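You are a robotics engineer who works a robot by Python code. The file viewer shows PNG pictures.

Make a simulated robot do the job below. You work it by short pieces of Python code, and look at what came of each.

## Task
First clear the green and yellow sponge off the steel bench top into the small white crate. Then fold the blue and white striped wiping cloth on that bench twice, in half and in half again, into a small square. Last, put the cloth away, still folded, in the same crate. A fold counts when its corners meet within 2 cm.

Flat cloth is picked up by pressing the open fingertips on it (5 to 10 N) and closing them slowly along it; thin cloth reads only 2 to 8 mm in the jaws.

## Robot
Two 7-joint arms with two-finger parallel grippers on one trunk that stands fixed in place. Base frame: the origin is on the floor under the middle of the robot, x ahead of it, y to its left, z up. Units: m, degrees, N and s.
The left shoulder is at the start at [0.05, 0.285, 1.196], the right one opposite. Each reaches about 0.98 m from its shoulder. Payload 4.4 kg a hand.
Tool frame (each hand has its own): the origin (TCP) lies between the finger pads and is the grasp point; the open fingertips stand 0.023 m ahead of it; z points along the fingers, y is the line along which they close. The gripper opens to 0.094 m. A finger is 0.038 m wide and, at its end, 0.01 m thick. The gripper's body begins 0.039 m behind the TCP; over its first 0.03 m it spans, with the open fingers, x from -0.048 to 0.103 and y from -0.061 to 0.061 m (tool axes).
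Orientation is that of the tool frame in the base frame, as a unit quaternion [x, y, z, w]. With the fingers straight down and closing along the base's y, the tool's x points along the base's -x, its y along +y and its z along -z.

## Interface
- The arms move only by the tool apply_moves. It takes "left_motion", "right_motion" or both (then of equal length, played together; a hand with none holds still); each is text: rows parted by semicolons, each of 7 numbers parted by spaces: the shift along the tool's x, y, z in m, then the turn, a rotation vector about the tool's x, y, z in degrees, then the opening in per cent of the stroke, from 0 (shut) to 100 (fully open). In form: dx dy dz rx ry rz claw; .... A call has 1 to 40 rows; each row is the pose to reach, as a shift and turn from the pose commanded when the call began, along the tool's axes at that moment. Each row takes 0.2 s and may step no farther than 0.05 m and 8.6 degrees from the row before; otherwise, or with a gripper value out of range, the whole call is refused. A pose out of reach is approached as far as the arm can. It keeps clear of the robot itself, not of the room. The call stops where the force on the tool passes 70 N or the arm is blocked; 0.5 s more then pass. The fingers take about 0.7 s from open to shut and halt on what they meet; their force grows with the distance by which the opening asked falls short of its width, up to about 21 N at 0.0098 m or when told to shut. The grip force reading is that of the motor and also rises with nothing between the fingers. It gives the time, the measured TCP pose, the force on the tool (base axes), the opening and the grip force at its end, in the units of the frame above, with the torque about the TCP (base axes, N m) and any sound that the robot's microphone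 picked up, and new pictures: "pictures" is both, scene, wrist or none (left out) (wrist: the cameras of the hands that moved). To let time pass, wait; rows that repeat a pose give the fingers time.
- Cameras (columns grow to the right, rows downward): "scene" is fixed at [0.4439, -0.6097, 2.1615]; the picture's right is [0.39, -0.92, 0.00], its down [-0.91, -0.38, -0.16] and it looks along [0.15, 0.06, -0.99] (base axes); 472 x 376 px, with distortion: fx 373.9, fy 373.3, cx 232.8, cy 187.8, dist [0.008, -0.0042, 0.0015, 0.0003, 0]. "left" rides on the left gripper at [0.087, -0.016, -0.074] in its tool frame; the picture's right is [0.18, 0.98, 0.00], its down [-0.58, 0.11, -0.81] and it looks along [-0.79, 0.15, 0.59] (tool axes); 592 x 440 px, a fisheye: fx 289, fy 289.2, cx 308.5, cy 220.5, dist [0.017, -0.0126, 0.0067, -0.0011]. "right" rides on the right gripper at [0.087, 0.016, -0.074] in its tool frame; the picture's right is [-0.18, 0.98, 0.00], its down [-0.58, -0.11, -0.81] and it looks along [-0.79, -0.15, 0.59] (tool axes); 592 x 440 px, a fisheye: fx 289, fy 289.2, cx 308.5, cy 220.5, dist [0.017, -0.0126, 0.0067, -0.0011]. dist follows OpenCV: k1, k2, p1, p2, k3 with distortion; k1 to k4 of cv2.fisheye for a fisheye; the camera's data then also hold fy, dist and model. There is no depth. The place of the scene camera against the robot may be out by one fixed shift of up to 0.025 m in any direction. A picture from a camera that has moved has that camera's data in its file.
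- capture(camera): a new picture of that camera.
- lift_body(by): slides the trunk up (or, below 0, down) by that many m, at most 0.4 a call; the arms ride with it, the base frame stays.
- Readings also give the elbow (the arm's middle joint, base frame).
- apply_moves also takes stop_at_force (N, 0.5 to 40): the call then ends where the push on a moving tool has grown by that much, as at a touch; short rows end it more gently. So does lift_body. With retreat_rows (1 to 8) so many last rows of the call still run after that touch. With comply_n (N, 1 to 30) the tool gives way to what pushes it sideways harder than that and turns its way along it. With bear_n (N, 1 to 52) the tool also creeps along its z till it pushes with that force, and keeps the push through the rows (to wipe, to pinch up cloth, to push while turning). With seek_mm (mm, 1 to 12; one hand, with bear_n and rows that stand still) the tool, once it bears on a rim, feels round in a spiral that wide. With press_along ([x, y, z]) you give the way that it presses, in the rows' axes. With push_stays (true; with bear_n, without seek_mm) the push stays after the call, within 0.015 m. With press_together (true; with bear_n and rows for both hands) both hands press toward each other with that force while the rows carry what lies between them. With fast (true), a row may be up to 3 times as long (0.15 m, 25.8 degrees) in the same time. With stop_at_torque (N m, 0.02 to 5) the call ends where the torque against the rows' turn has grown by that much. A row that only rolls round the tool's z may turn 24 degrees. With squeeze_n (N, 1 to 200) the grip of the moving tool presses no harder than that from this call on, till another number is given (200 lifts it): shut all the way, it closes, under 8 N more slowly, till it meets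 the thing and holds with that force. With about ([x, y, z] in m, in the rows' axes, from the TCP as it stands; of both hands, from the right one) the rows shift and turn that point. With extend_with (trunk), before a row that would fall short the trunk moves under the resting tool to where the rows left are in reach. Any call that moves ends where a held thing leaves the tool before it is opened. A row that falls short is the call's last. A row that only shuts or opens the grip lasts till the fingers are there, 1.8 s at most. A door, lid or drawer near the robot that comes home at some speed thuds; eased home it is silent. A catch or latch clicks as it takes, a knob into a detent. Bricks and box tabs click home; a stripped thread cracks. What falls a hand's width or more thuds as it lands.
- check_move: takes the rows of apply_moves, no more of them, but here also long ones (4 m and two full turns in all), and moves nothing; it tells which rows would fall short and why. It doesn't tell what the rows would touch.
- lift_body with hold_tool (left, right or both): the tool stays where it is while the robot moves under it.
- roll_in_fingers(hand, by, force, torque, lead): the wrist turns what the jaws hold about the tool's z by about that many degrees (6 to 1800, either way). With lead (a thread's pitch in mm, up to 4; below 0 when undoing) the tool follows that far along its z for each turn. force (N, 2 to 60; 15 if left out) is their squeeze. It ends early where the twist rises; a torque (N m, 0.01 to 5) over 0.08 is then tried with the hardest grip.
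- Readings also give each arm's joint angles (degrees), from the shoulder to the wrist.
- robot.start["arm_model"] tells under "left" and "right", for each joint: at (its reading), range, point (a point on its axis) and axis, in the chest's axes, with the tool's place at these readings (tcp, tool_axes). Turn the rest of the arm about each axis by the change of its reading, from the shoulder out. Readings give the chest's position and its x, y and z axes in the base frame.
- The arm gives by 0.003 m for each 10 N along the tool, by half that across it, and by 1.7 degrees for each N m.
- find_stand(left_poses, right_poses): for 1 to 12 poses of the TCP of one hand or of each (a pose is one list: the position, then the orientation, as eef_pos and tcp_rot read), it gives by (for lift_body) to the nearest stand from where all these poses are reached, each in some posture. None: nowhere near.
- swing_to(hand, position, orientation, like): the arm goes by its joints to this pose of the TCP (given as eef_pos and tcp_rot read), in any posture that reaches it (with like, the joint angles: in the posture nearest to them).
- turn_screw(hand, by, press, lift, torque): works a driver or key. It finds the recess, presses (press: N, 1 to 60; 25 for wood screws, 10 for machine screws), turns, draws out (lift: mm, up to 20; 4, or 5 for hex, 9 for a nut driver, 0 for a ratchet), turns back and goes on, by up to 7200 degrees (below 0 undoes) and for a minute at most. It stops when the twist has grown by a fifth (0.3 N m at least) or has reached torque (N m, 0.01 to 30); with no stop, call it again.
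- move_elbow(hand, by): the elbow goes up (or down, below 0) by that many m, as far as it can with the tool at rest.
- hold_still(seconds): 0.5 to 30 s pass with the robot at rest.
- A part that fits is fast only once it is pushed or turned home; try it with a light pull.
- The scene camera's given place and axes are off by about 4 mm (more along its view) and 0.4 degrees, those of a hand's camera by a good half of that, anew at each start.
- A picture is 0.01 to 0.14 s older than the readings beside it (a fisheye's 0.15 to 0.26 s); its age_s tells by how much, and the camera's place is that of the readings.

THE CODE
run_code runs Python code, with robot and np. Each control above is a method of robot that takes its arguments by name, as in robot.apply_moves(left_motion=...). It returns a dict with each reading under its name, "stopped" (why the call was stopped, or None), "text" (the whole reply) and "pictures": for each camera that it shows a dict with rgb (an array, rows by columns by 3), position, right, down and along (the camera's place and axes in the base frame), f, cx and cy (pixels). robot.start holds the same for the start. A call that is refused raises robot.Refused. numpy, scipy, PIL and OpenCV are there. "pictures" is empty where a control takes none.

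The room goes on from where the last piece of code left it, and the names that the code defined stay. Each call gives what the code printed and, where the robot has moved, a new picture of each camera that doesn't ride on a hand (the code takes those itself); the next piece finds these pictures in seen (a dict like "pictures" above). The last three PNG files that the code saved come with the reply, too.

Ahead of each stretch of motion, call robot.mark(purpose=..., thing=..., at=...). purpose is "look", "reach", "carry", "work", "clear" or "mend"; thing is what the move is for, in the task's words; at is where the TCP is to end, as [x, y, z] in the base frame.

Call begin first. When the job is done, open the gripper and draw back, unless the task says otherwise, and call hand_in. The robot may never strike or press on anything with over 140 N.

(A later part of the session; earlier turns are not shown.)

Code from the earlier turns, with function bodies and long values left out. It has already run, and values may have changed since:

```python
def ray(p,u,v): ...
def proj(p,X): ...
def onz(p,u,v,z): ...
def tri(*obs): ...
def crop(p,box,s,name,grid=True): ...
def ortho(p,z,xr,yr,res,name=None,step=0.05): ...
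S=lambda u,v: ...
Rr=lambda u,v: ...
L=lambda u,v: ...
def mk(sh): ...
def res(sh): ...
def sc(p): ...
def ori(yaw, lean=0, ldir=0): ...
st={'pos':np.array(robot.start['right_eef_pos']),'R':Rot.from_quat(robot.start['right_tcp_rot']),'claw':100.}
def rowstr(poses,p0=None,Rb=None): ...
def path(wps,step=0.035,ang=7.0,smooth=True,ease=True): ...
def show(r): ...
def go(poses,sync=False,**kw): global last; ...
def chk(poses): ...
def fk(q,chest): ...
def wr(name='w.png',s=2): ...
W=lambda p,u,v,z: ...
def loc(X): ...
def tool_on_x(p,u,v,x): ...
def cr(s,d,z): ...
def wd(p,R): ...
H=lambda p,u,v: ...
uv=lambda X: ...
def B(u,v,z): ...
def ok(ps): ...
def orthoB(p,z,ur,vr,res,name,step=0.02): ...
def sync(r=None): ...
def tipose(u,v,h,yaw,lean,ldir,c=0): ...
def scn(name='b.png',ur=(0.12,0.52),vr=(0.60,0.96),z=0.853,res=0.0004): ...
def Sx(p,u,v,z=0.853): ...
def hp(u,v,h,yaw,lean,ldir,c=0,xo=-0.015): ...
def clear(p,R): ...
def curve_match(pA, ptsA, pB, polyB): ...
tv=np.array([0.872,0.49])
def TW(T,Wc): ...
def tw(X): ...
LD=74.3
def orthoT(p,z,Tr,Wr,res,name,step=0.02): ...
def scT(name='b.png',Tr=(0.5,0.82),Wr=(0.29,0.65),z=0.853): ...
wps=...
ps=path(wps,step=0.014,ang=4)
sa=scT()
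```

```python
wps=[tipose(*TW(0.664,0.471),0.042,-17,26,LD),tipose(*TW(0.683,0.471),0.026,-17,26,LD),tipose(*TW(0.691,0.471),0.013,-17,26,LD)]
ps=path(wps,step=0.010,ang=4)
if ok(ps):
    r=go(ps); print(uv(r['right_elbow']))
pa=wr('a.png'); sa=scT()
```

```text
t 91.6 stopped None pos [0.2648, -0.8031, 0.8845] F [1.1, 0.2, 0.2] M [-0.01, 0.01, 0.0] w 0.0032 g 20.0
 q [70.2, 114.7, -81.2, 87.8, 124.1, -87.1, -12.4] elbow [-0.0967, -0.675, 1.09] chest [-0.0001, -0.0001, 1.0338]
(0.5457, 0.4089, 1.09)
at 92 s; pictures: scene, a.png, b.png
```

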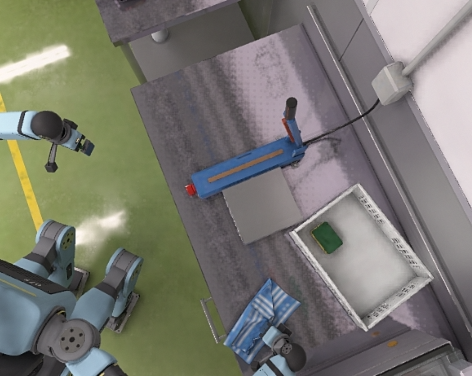

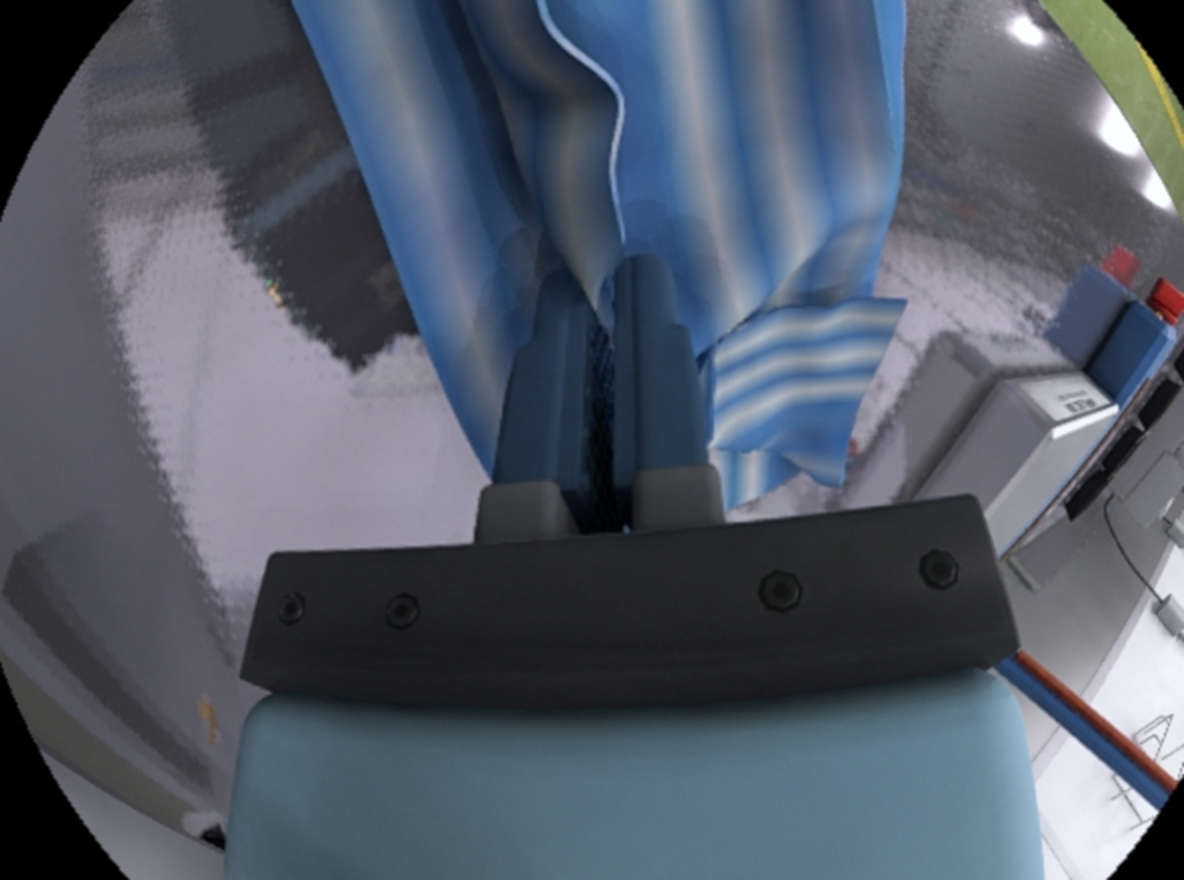

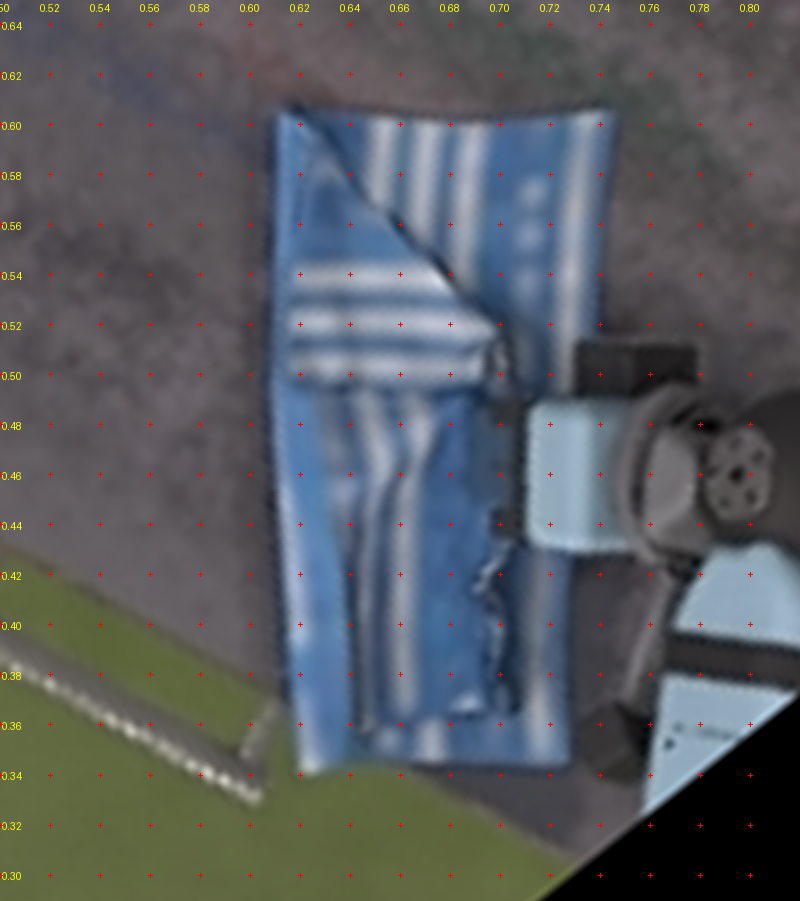

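```python
robot.mark(purpose='mend',thing='curled hem of the wiping cloth',at=list(tipose(*TW(0.668,0.39),0.002,-17,0,LD)[0]))
p0=st['pos'].copy(); Ra=st['R']
r=go([(p0,Ra,12),(p0,Ra,22),(p0,Ra,22)])
wps=[tipose(*TW(0.699,0.470),0.045,-17,22,LD,22),tipose(*TW(0.685,0.43),0.065,-22,10,LD,15),tipose(*TW(0.668,0.385),0.05,-28,0,LD,4)]
ps=path(wps,step=0.016,ang=5)
if ok(ps):
    r=go(ps); print(uv(r['right_elbow']))
pa=wr('a.png'); sa=scT()
orthoT(pa,0.856,(0.57,0.79),(0.31,0.63),0.0003,'c.png',step=0.01)
```

```text
t 93.3 stopped None pos [0.2646, -0.803, 0.8848] F [-0.5, -0.4, -0.7] M [-0.01, -0.03, 0.0] w 0.0213 g 0.1
 q [70.3, 114.8, -81.3, 87.9, 124.3, -86.9, -12.6] elbow [-0.0997, -0.6745, 1.0912] chest [-0.0001, -0.0001, 1.0338]
t 95.7 stopped None pos [0.1917, -0.7467, 0.9256] F [-0.8, -0.3, -0.3] M [-0.01, 0.02, -0.01] w 0.0047 g 0.1
 q [65.0, 130.5, -74.0, 112.9, 103.7, -80.9, 11.3] elbow [-0.1827, -0.6198, 1.1458] chest [-0.0002, -0.0005, 1.0334]
(0.5675, 0.3091, 1.1458)
at 96 s; pictures: scene, a.png, b.png, c.png
```

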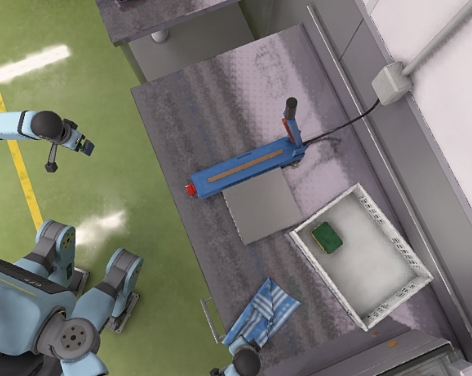

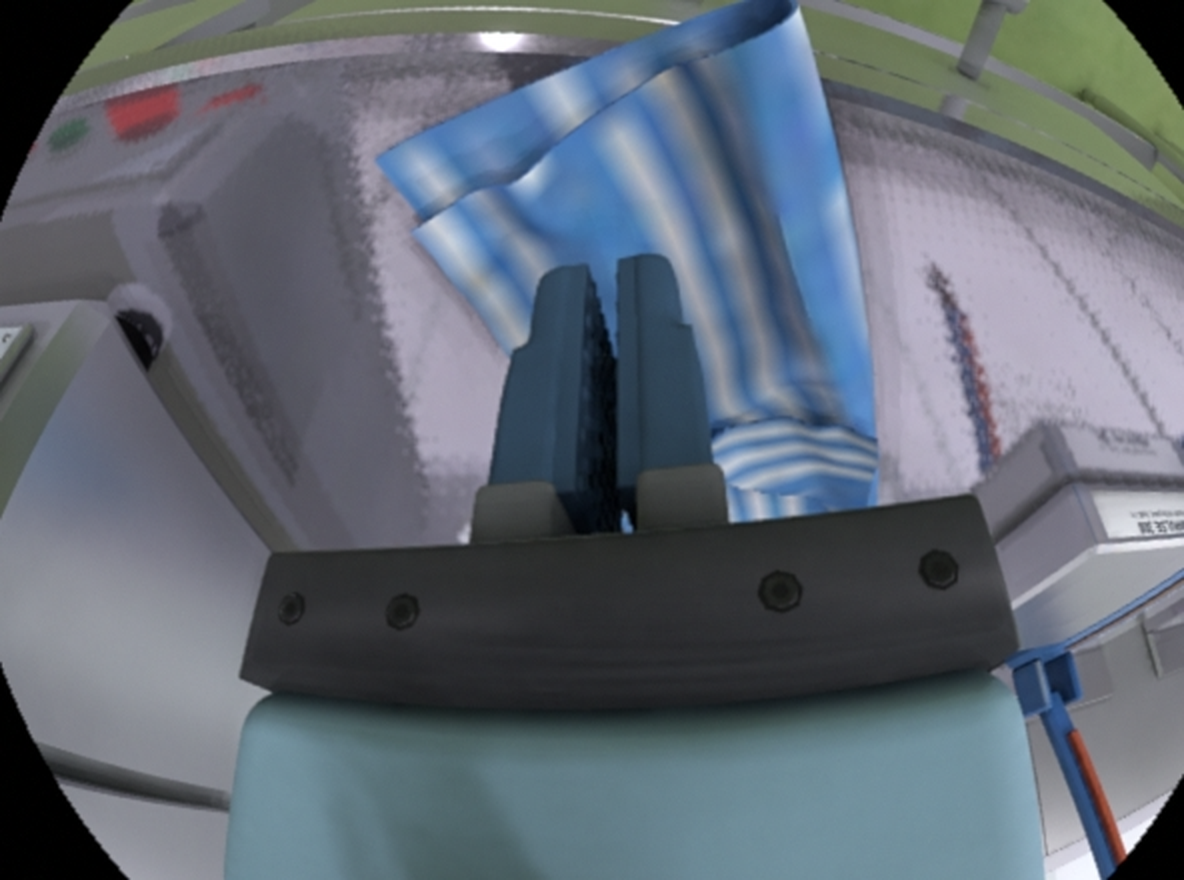

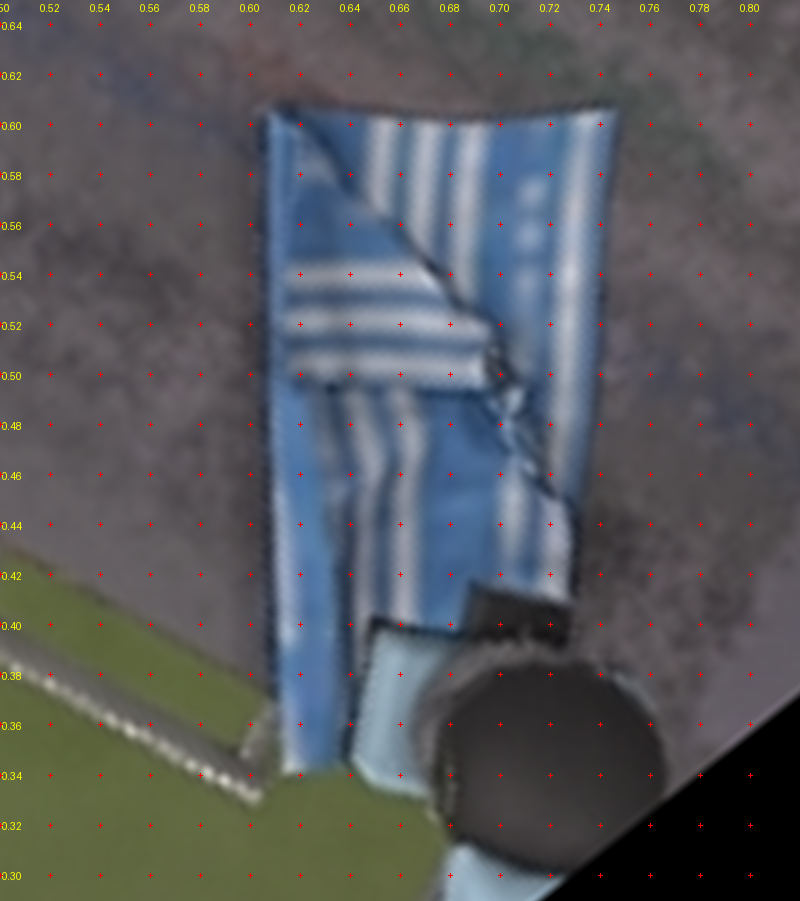

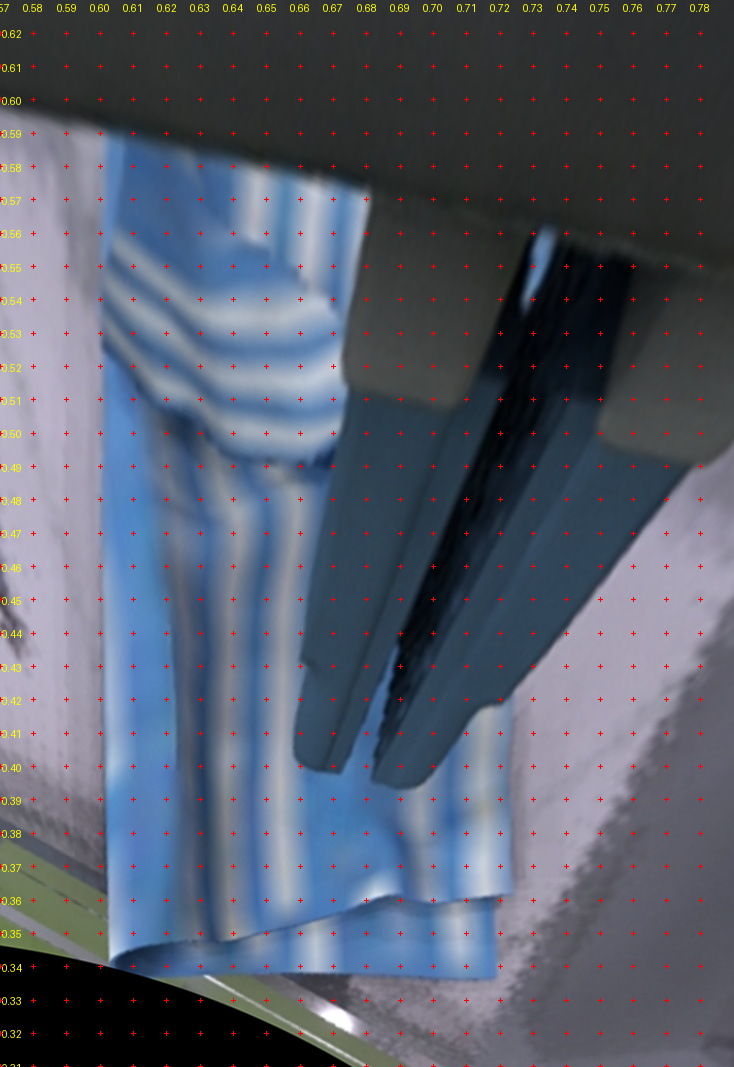

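```python
def azT(phi): return np.degrees(np.arctan2(*(B(tv[0],tv[1],0)[[1,0]])))+phi
def sweep_pose(T,Wc,phi,claw,h,gap=0.0018,flip=False,c0=4):
    az=azT(phi); yaw=(az+90 if not flip else az-90); yaw=(yaw+180)%360-180
    op=0.094*claw/100; op0=0.094*c0/100
    al=min(np.degrees(np.arctan(gap/(op+0.009))),4.0)+0.35*claw/100
    R=ori(yaw,al,az); d=np.array([np.cos(np.radians(az)),np.sin(np.radians(az)),0])
    ysign=np.sign(R.apply([0,1,0])@d)
    pin=B(*TW(T,Wc),0.851+h)-d*(op0/2+0.0045)
    return (pin-R.apply([0,-ysign*(op/2+0.0045),0.023]),R,claw)
def sweep(T,Wc,phi,claws,N=4.5,gap=0.0018,flip=False):
    ref=sweep_pose(T,Wc,phi,st['claw'],0,gap,flip); off=st['pos']-ref[0]
    rows=[(sweep_pose(T,Wc,phi,c,0,gap,flip)[0]+off,sweep_pose(T,Wc,phi,c,0,gap,flip)[1],c) for c in claws]
    return go(rows,bear_n=N,sync=True)
robot.mark(purpose='mend',thing='far ear of the wiping cloth',at=list(sweep_pose(0.656,0.467,58,4,0.002)[0]))
wps=[tipose(*TW(0.662,0.43),0.06,10,2,azT(58),4),sweep_pose(0.656,0.467,58,4,0.035),sweep_pose(0.656,0.467,58,4,0.006)]
ps=path(wps,step=0.02,ang=8)
print(len(ps))
if ok(ps):
    r=go(ps)
    r=go([(st['pos'],st['R'],4)]*4,bear_n=4.5,sync=True)
pa=wr('a.png')
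```

```text
12
t 98.3 stopped None pos [0.2727, -0.7584, 0.8803] F [0.3, 0.7, -0.2] M [0.0, 0.0, 0.02] w 0.0047 g 0.0
 q [67.2, 119.0, -76.9, 108.5, 95.9, -76.8, -51.7] elbow [-0.1198, -0.6621, 1.1096] chest [-0.0002, -0.0007, 1.0339]
t 99.8 stopped None pos [0.2714, -0.7571, 0.8756] F [0.4, 0.4, 0.9] M [-0.02, 0.01, -0.02] w 0.004 g 0.1
 q [67.0, 118.8, -77.6, 108.4, 95.6, -76.1, -51.6] elbow [-0.119, -0.6616, 1.1094] chest [-0.0002, -0.0005, 1.0339]
 synced; err 0.0048
at 100 s; pictures: scene, a.png
```

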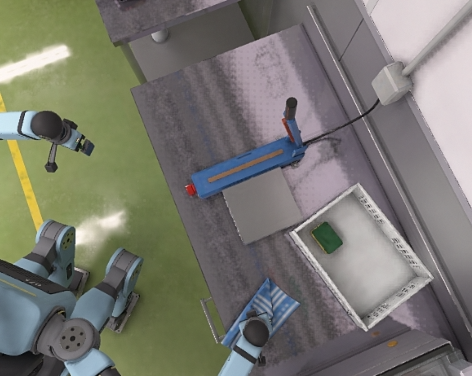

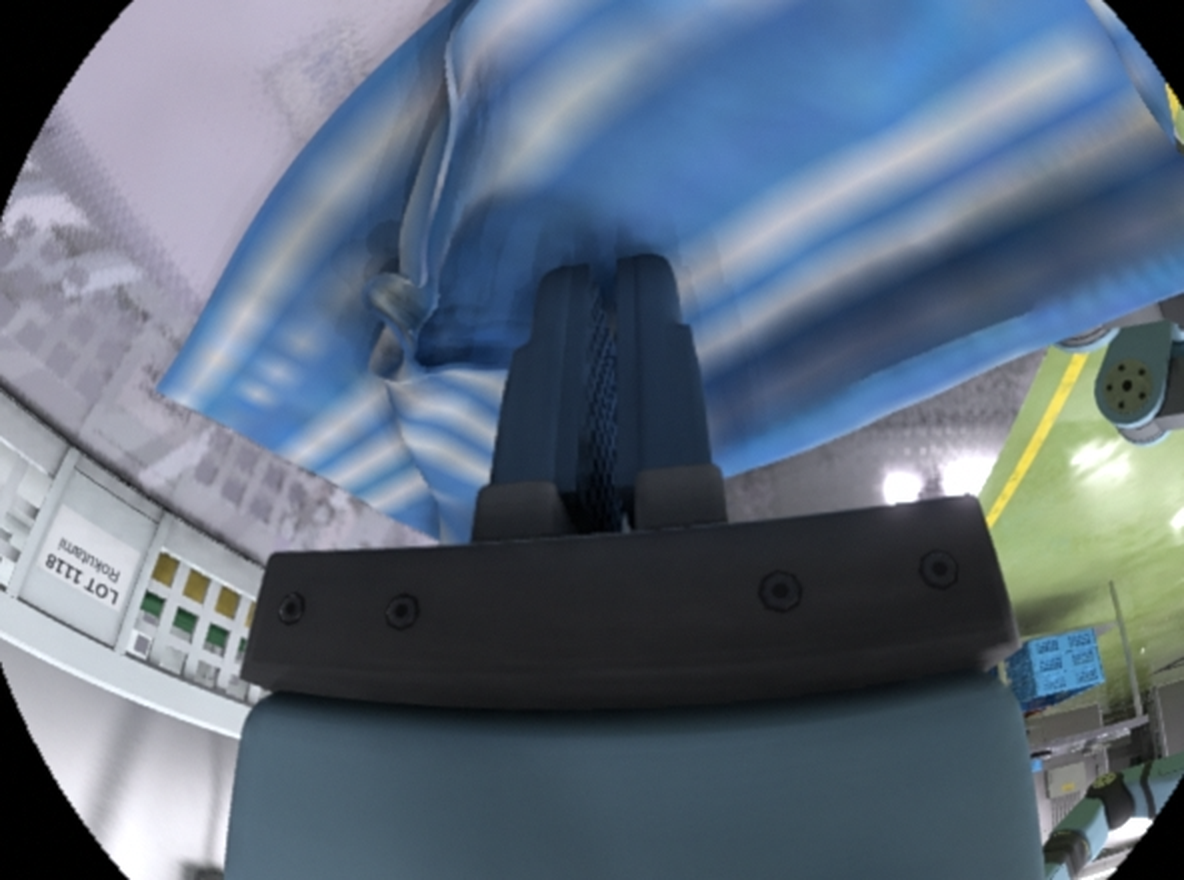

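```python
r=sweep(0.656,0.467,58,[4,4,4,12,21,30,39,48,57])
print(tw(np.array(r['right_eef_pos'])))
pa=wr('a.png'); sa=scT()
```

```text
t 102.0 stopped None pos [0.2888, -0.7765, 0.8757] F [-1.1, 0.5, 4.0] M [0.11, 0.08, 0.01] w 0.0534 g 0.1
 q [66.3, 115.3, -76.3, 103.0, 97.2, -78.6, -54.3] elbow [-0.0947, -0.6721, 1.1045] chest [-0.0004, -0.0002, 1.0339]
 synced; err 0.0006

(np.float64(0.6699), np.float64(0.4879), np.float64(0.8757))
at 102 s; pictures: scene, a.png, b.png
```

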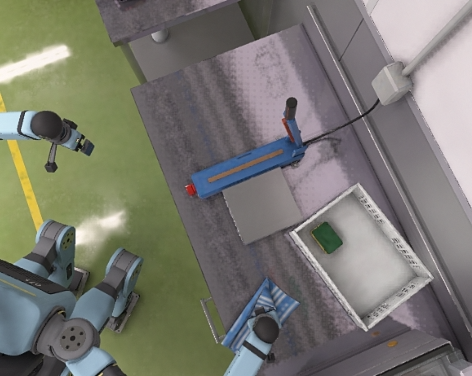

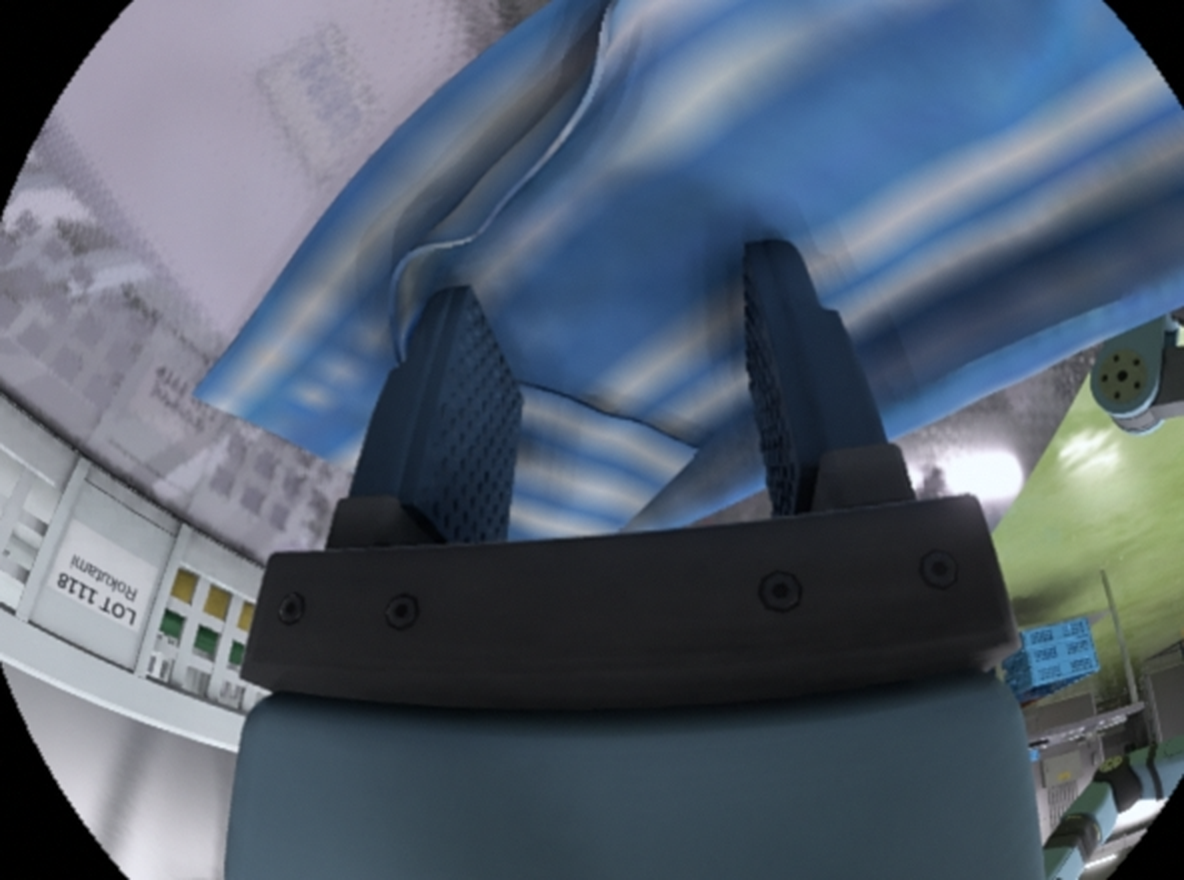

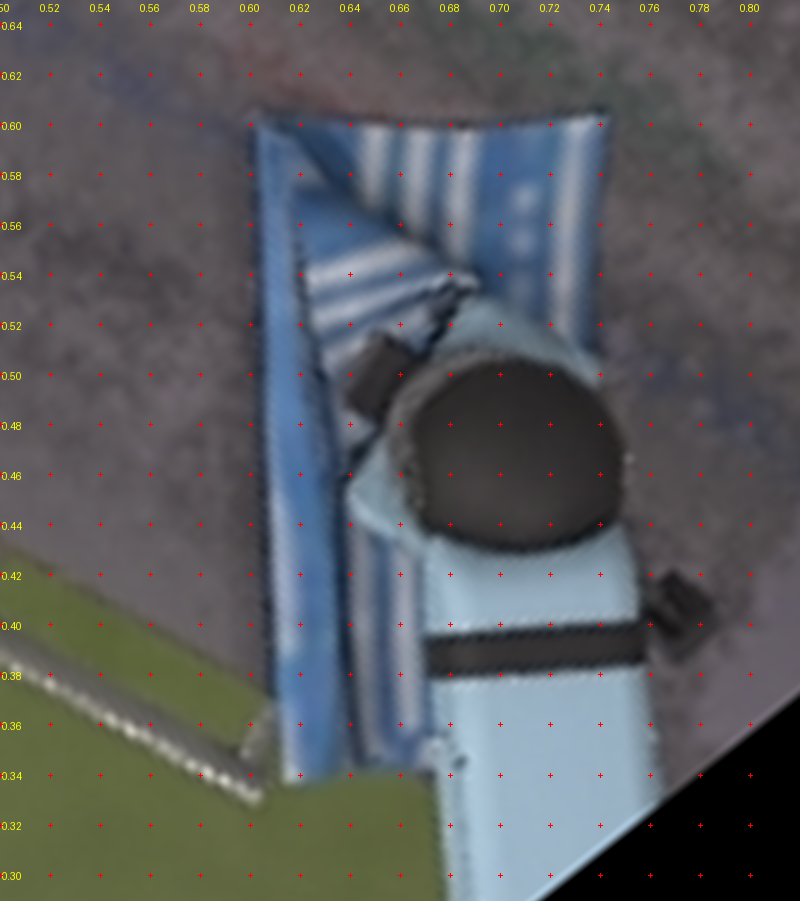

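```python
r=sweep(0.656,0.467,58,[66,75,84,92,100,100])
print(tw(np.array(r['right_eef_pos'])))
pa=wr('a.png'); sa=scT()
orthoT(pa,0.856,(0.57,0.79),(0.41,0.65),0.0003,'c.png',step=0.01)
```

```text
t 103.5 stopped None pos [0.3038, -0.7912, 0.8758] F [-1.2, -0.8, 4.9] M [0.15, 0.18, 0.03] w 0.0936 g 0.3
 q [65.7, 112.6, -75.2, 98.7, 97.4, -80.2, -55.6] elbow [-0.0786, -0.6796, 1.0989] chest [-0.0004, -0.0002, 1.0339]
 synced; err 0.0013

(np.float64(0.6799), np.float64(0.5063), np.float64(0.8758))
at 104 s; pictures: scene, a.png, b.png, c.png
```

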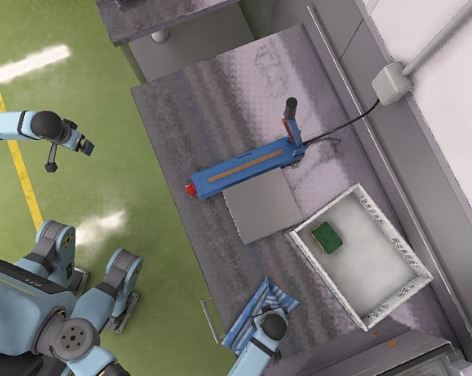

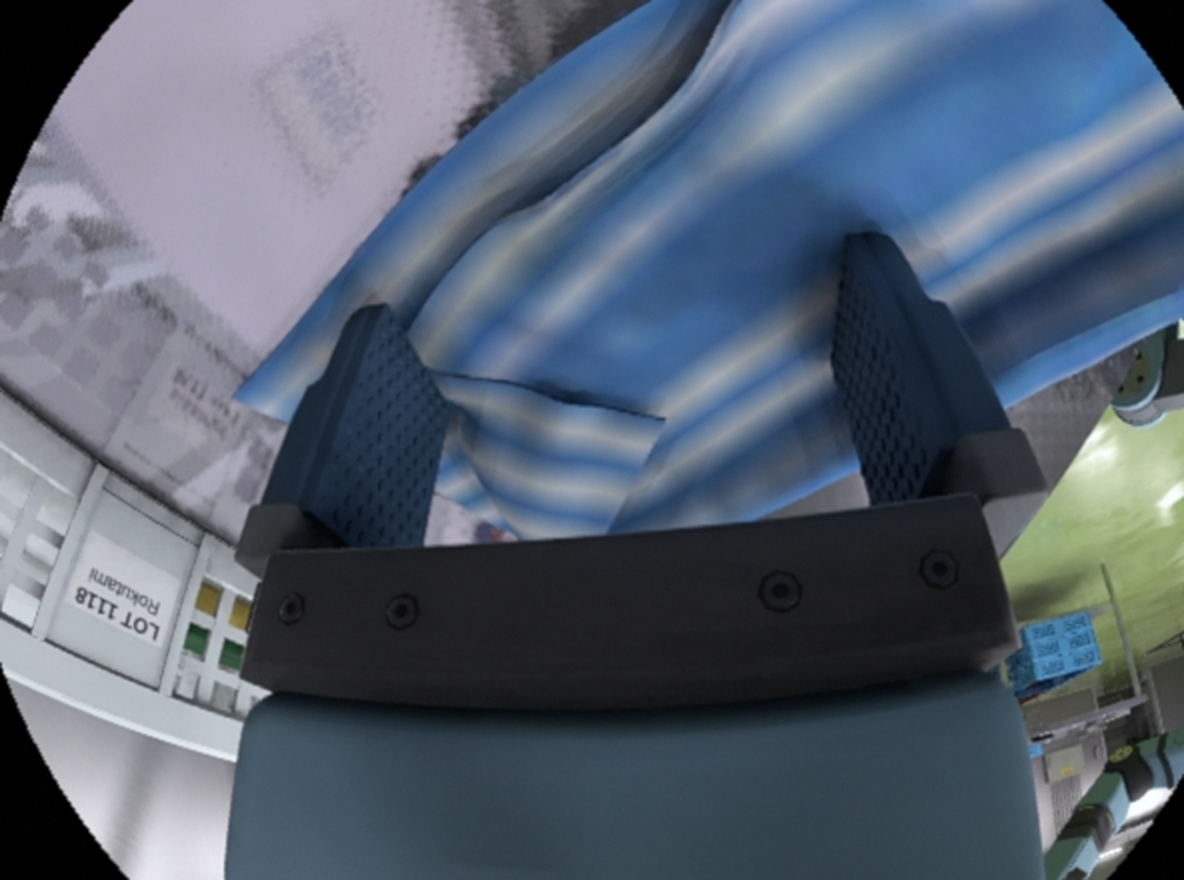

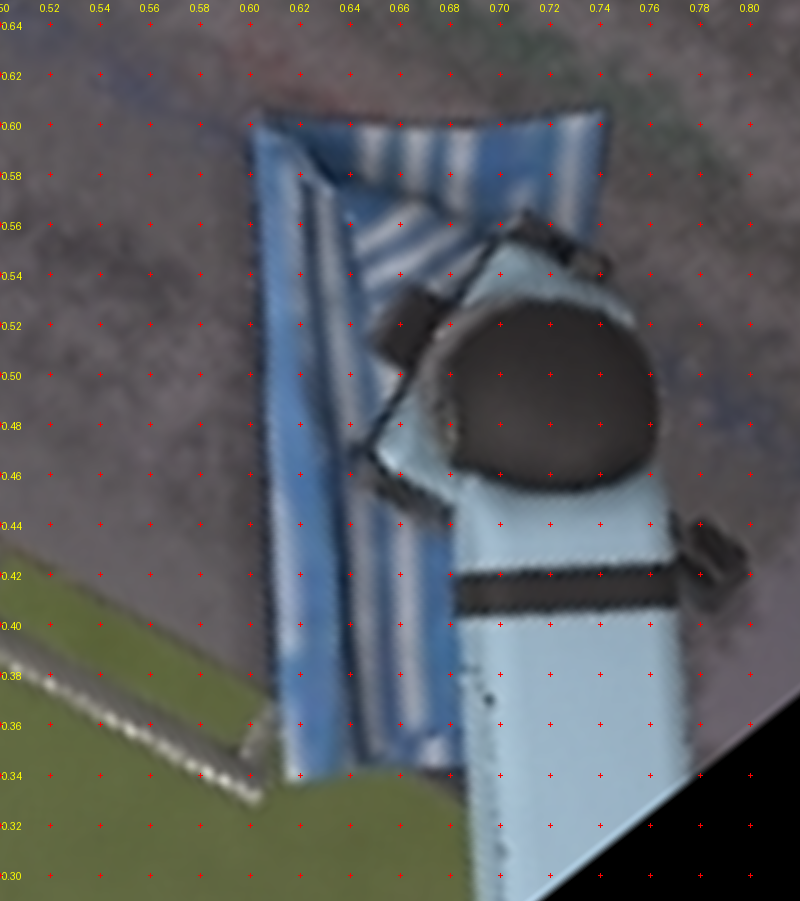

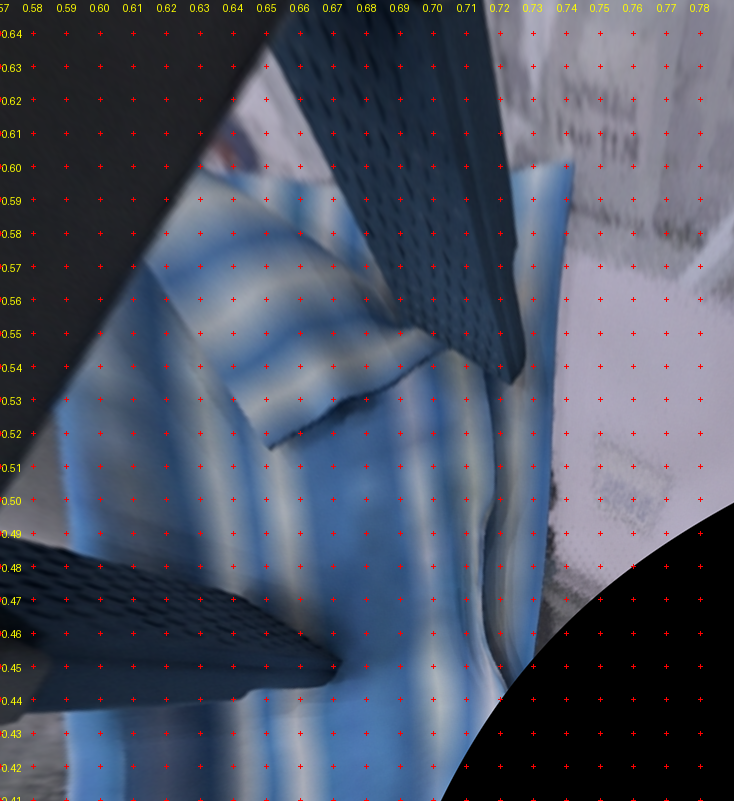

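```python
def gp(T,Wc,phi,claw,h,lean=0,lphi=None,flip=False):
    az=azT(phi); yaw=(az+90 if not flip else az-90); yaw=(yaw+180)%360-180
    return tipose(*TW(T,Wc),h,yaw,lean,azT(phi if lphi is None else lphi)+180,claw)
robot.mark(purpose='reach',thing='far corner of the wiping cloth',at=list(gp(0.675,0.54,75,75,0.003)[0]))
wps=[gp(0.681,0.508,58,100,0.025),gp(0.676,0.535,72,80,0.05)]
ps=path(wps,step=0.016,ang=6)
if ok(ps):
    r=go(ps,sync=True)
pprev=pa
pa=wr('a.png'); sa=scT()
orthoT(pa,0.856,(0.57,0.79),(0.41,0.65),0.0003,'c.png',step=0.01)
```

```text
t 104.9 stopped None pos [0.3307, -0.7954, 0.9221] F [-1.1, 0.3, 0.7] M [-0.02, 0.0, -0.01] w 0.0751 g 0.2
 q [65.7, 108.8, -67.2, 94.8, 97.3, -88.9, -68.6] elbow [-0.0547, -0.6899, 1.0868] chest [-0.0001, -0.0006, 1.0339]
 synced; err 0.0027
at 105 s; pictures: scene, a.png, b.png, c.png
```

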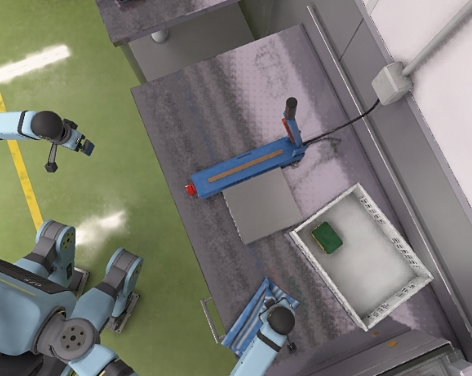

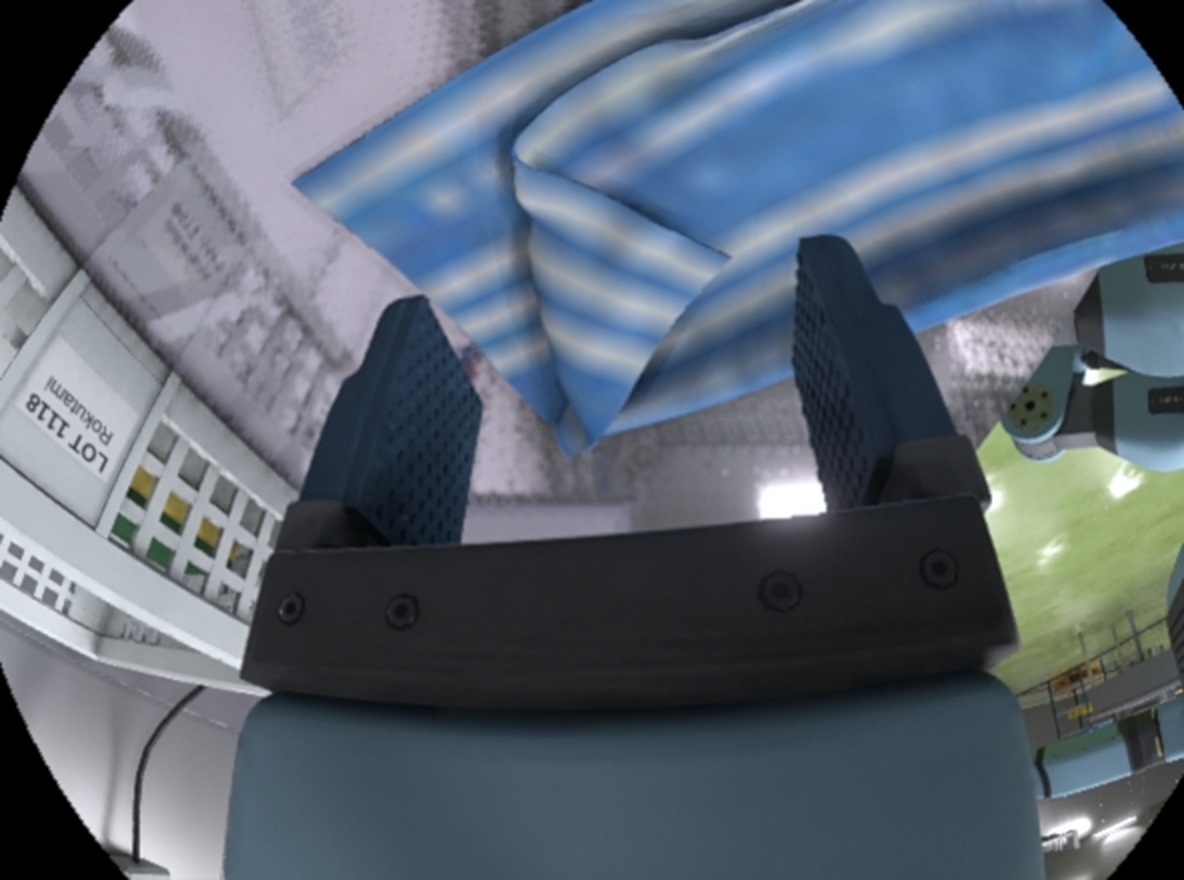

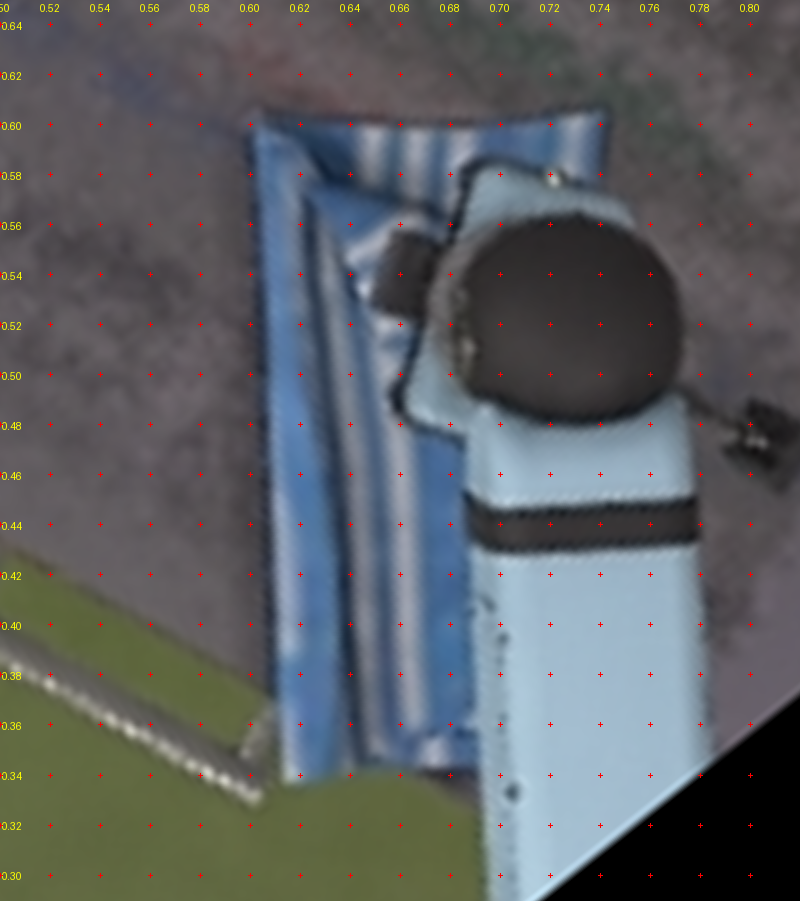

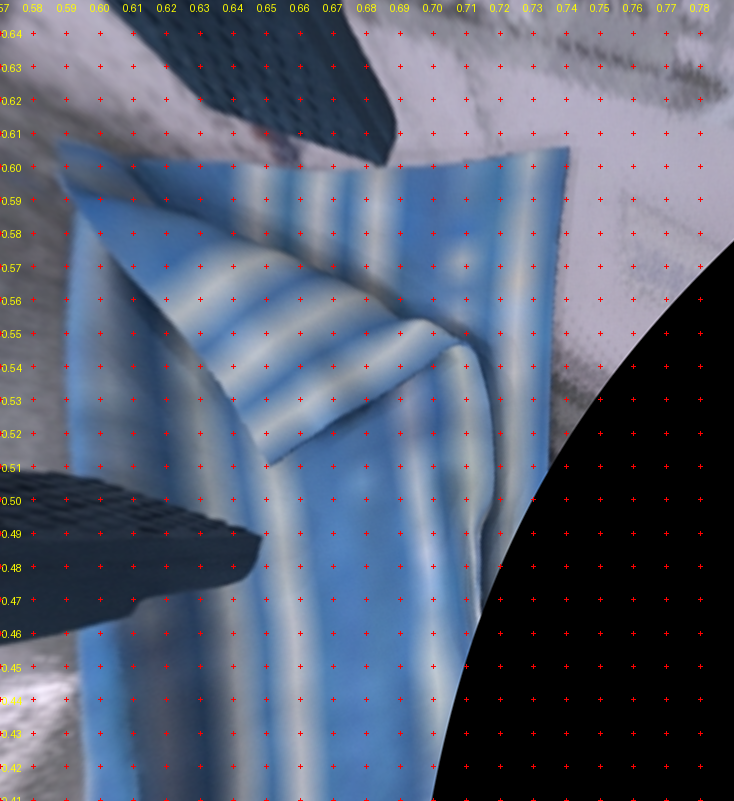

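```python
phi=72; dd=np.array([np.cos(np.radians(phi)),np.sin(np.radians(phi))]); c0=np.array([0.680,0.536])
wps=[gp(*c0,phi,76,0.025),gp(*c0,phi,76,0.0028)]
ps=path(wps,step=0.015)
if ok(ps):
    r=go(ps); print(tw(np.array(r['right_eef_pos'])))
    pb=wr('b.png')
    rows=[gp(*(c0+dd*0.047*(76-c)/100*0.85),phi,c,0.0028) for c in [68,60,52,44,36]]
    r=go(rows)
pa=wr('a.png')
```

```text
t 106.2 stopped None pos [0.3344, -0.8006, 0.8766] F [0.3, -0.4, 0.5] M [0.01, 0.02, -0.03] w 0.0719 g 0.0
 q [64.0, 108.1, -72.0, 94.2, 97.1, -82.4, -69.6] elbow [-0.0482, -0.6918, 1.0875] chest [-0.0002, -0.0007, 1.0339]
(np.float64(0.6808), np.float64(0.5383), np.float64(0.8766))
t 107.5 stopped None pos [0.3468, -0.8094, 0.877] F [-0.9, -0.8, 0.4] M [-0.01, 0.01, 0.04] w 0.0337 g 0.1
 q [63.7, 105.9, -71.0, 91.3, 96.7, -83.4, -70.4] elbow [-0.0331, -0.694, 1.0813] chest [-0.0001, -0.0006, 1.0339]
at 108 s; pictures: scene, b.png, a.png
```

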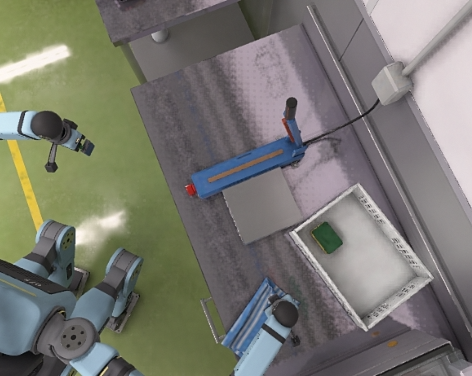

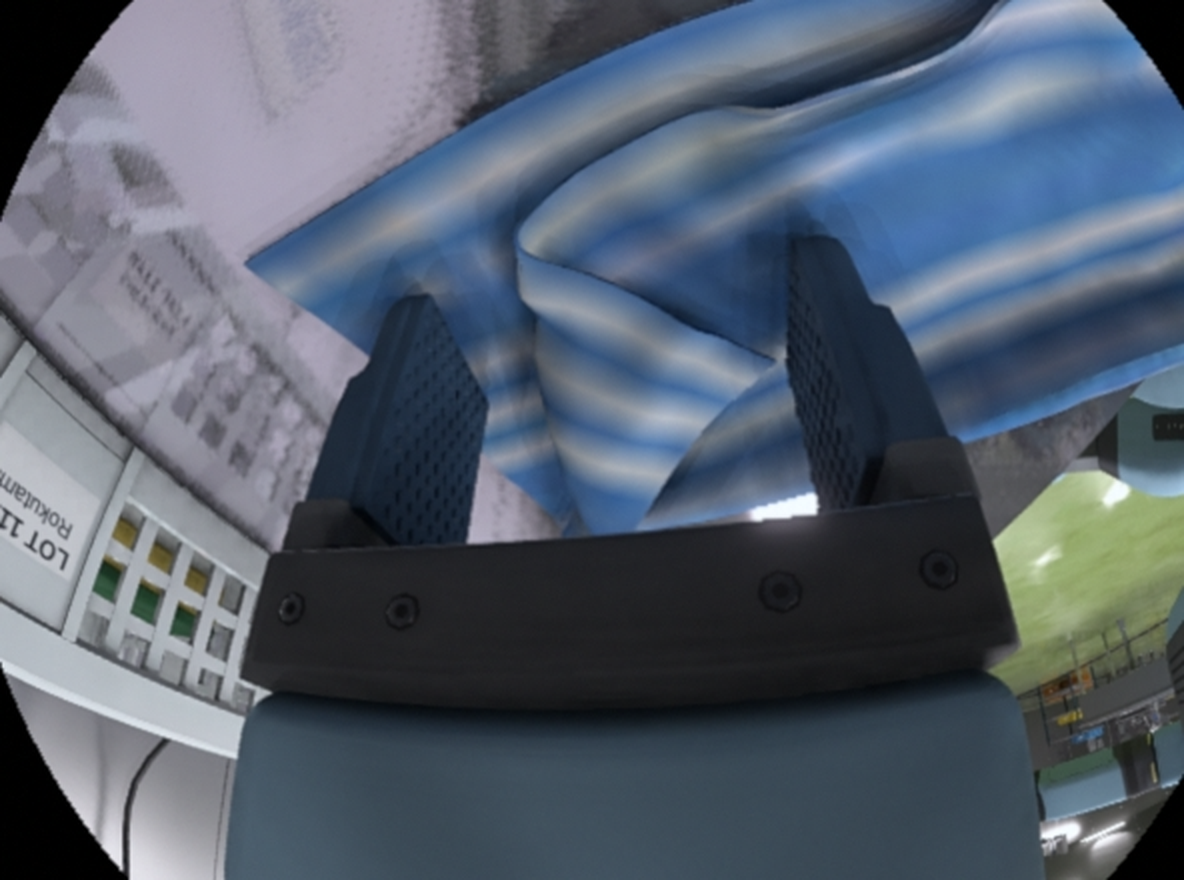

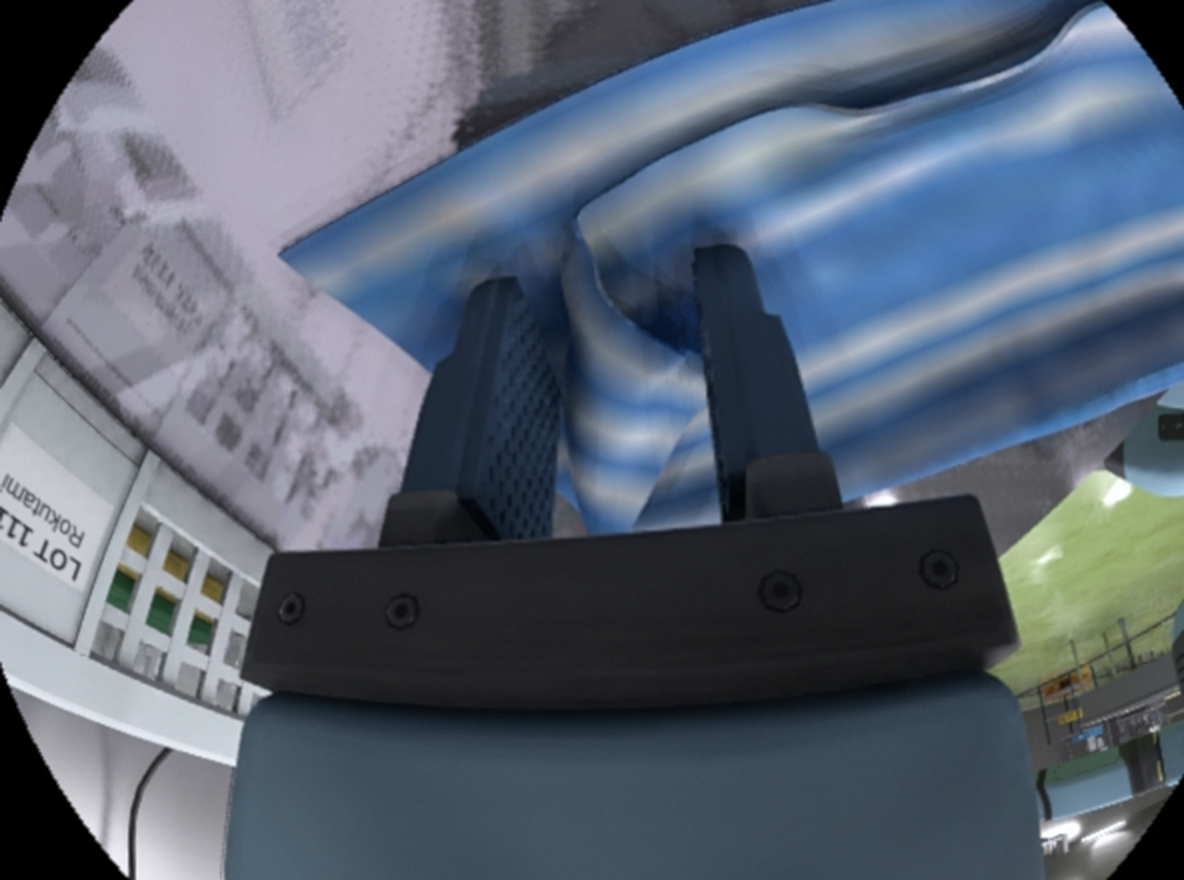

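```python
rows=[gp(*(c0+dd*0.047*(76-c)/100*0.85),phi,c,0.0028) for c in [28,21,14,7,0,0]]
r=go(rows)
pa=wr('a.png'); sa=scT()
orthoT(pa,0.853,(0.57,0.79),(0.41,0.65),0.0003,'c.png',step=0.01)
print(tw(np.array(r['right_eef_pos'])))
```

```text
t 108.8 stopped None pos [0.3598, -0.8175, 0.8765] F [0.0, 0.4, 1.1] M [0.02, 0.02, -0.01] w 0.0024 g 20.5
 q [63.6, 103.9, -70.1, 88.4, 96.3, -84.3, -70.7] elbow [-0.0198, -0.6957, 1.0743] chest [-0.0002, -0.0005, 1.0339]
(np.float64(0.6901), np.float64(0.5674), np.float64(0.8765))
at 109 s; pictures: scene, a.png, b.png, c.png
```

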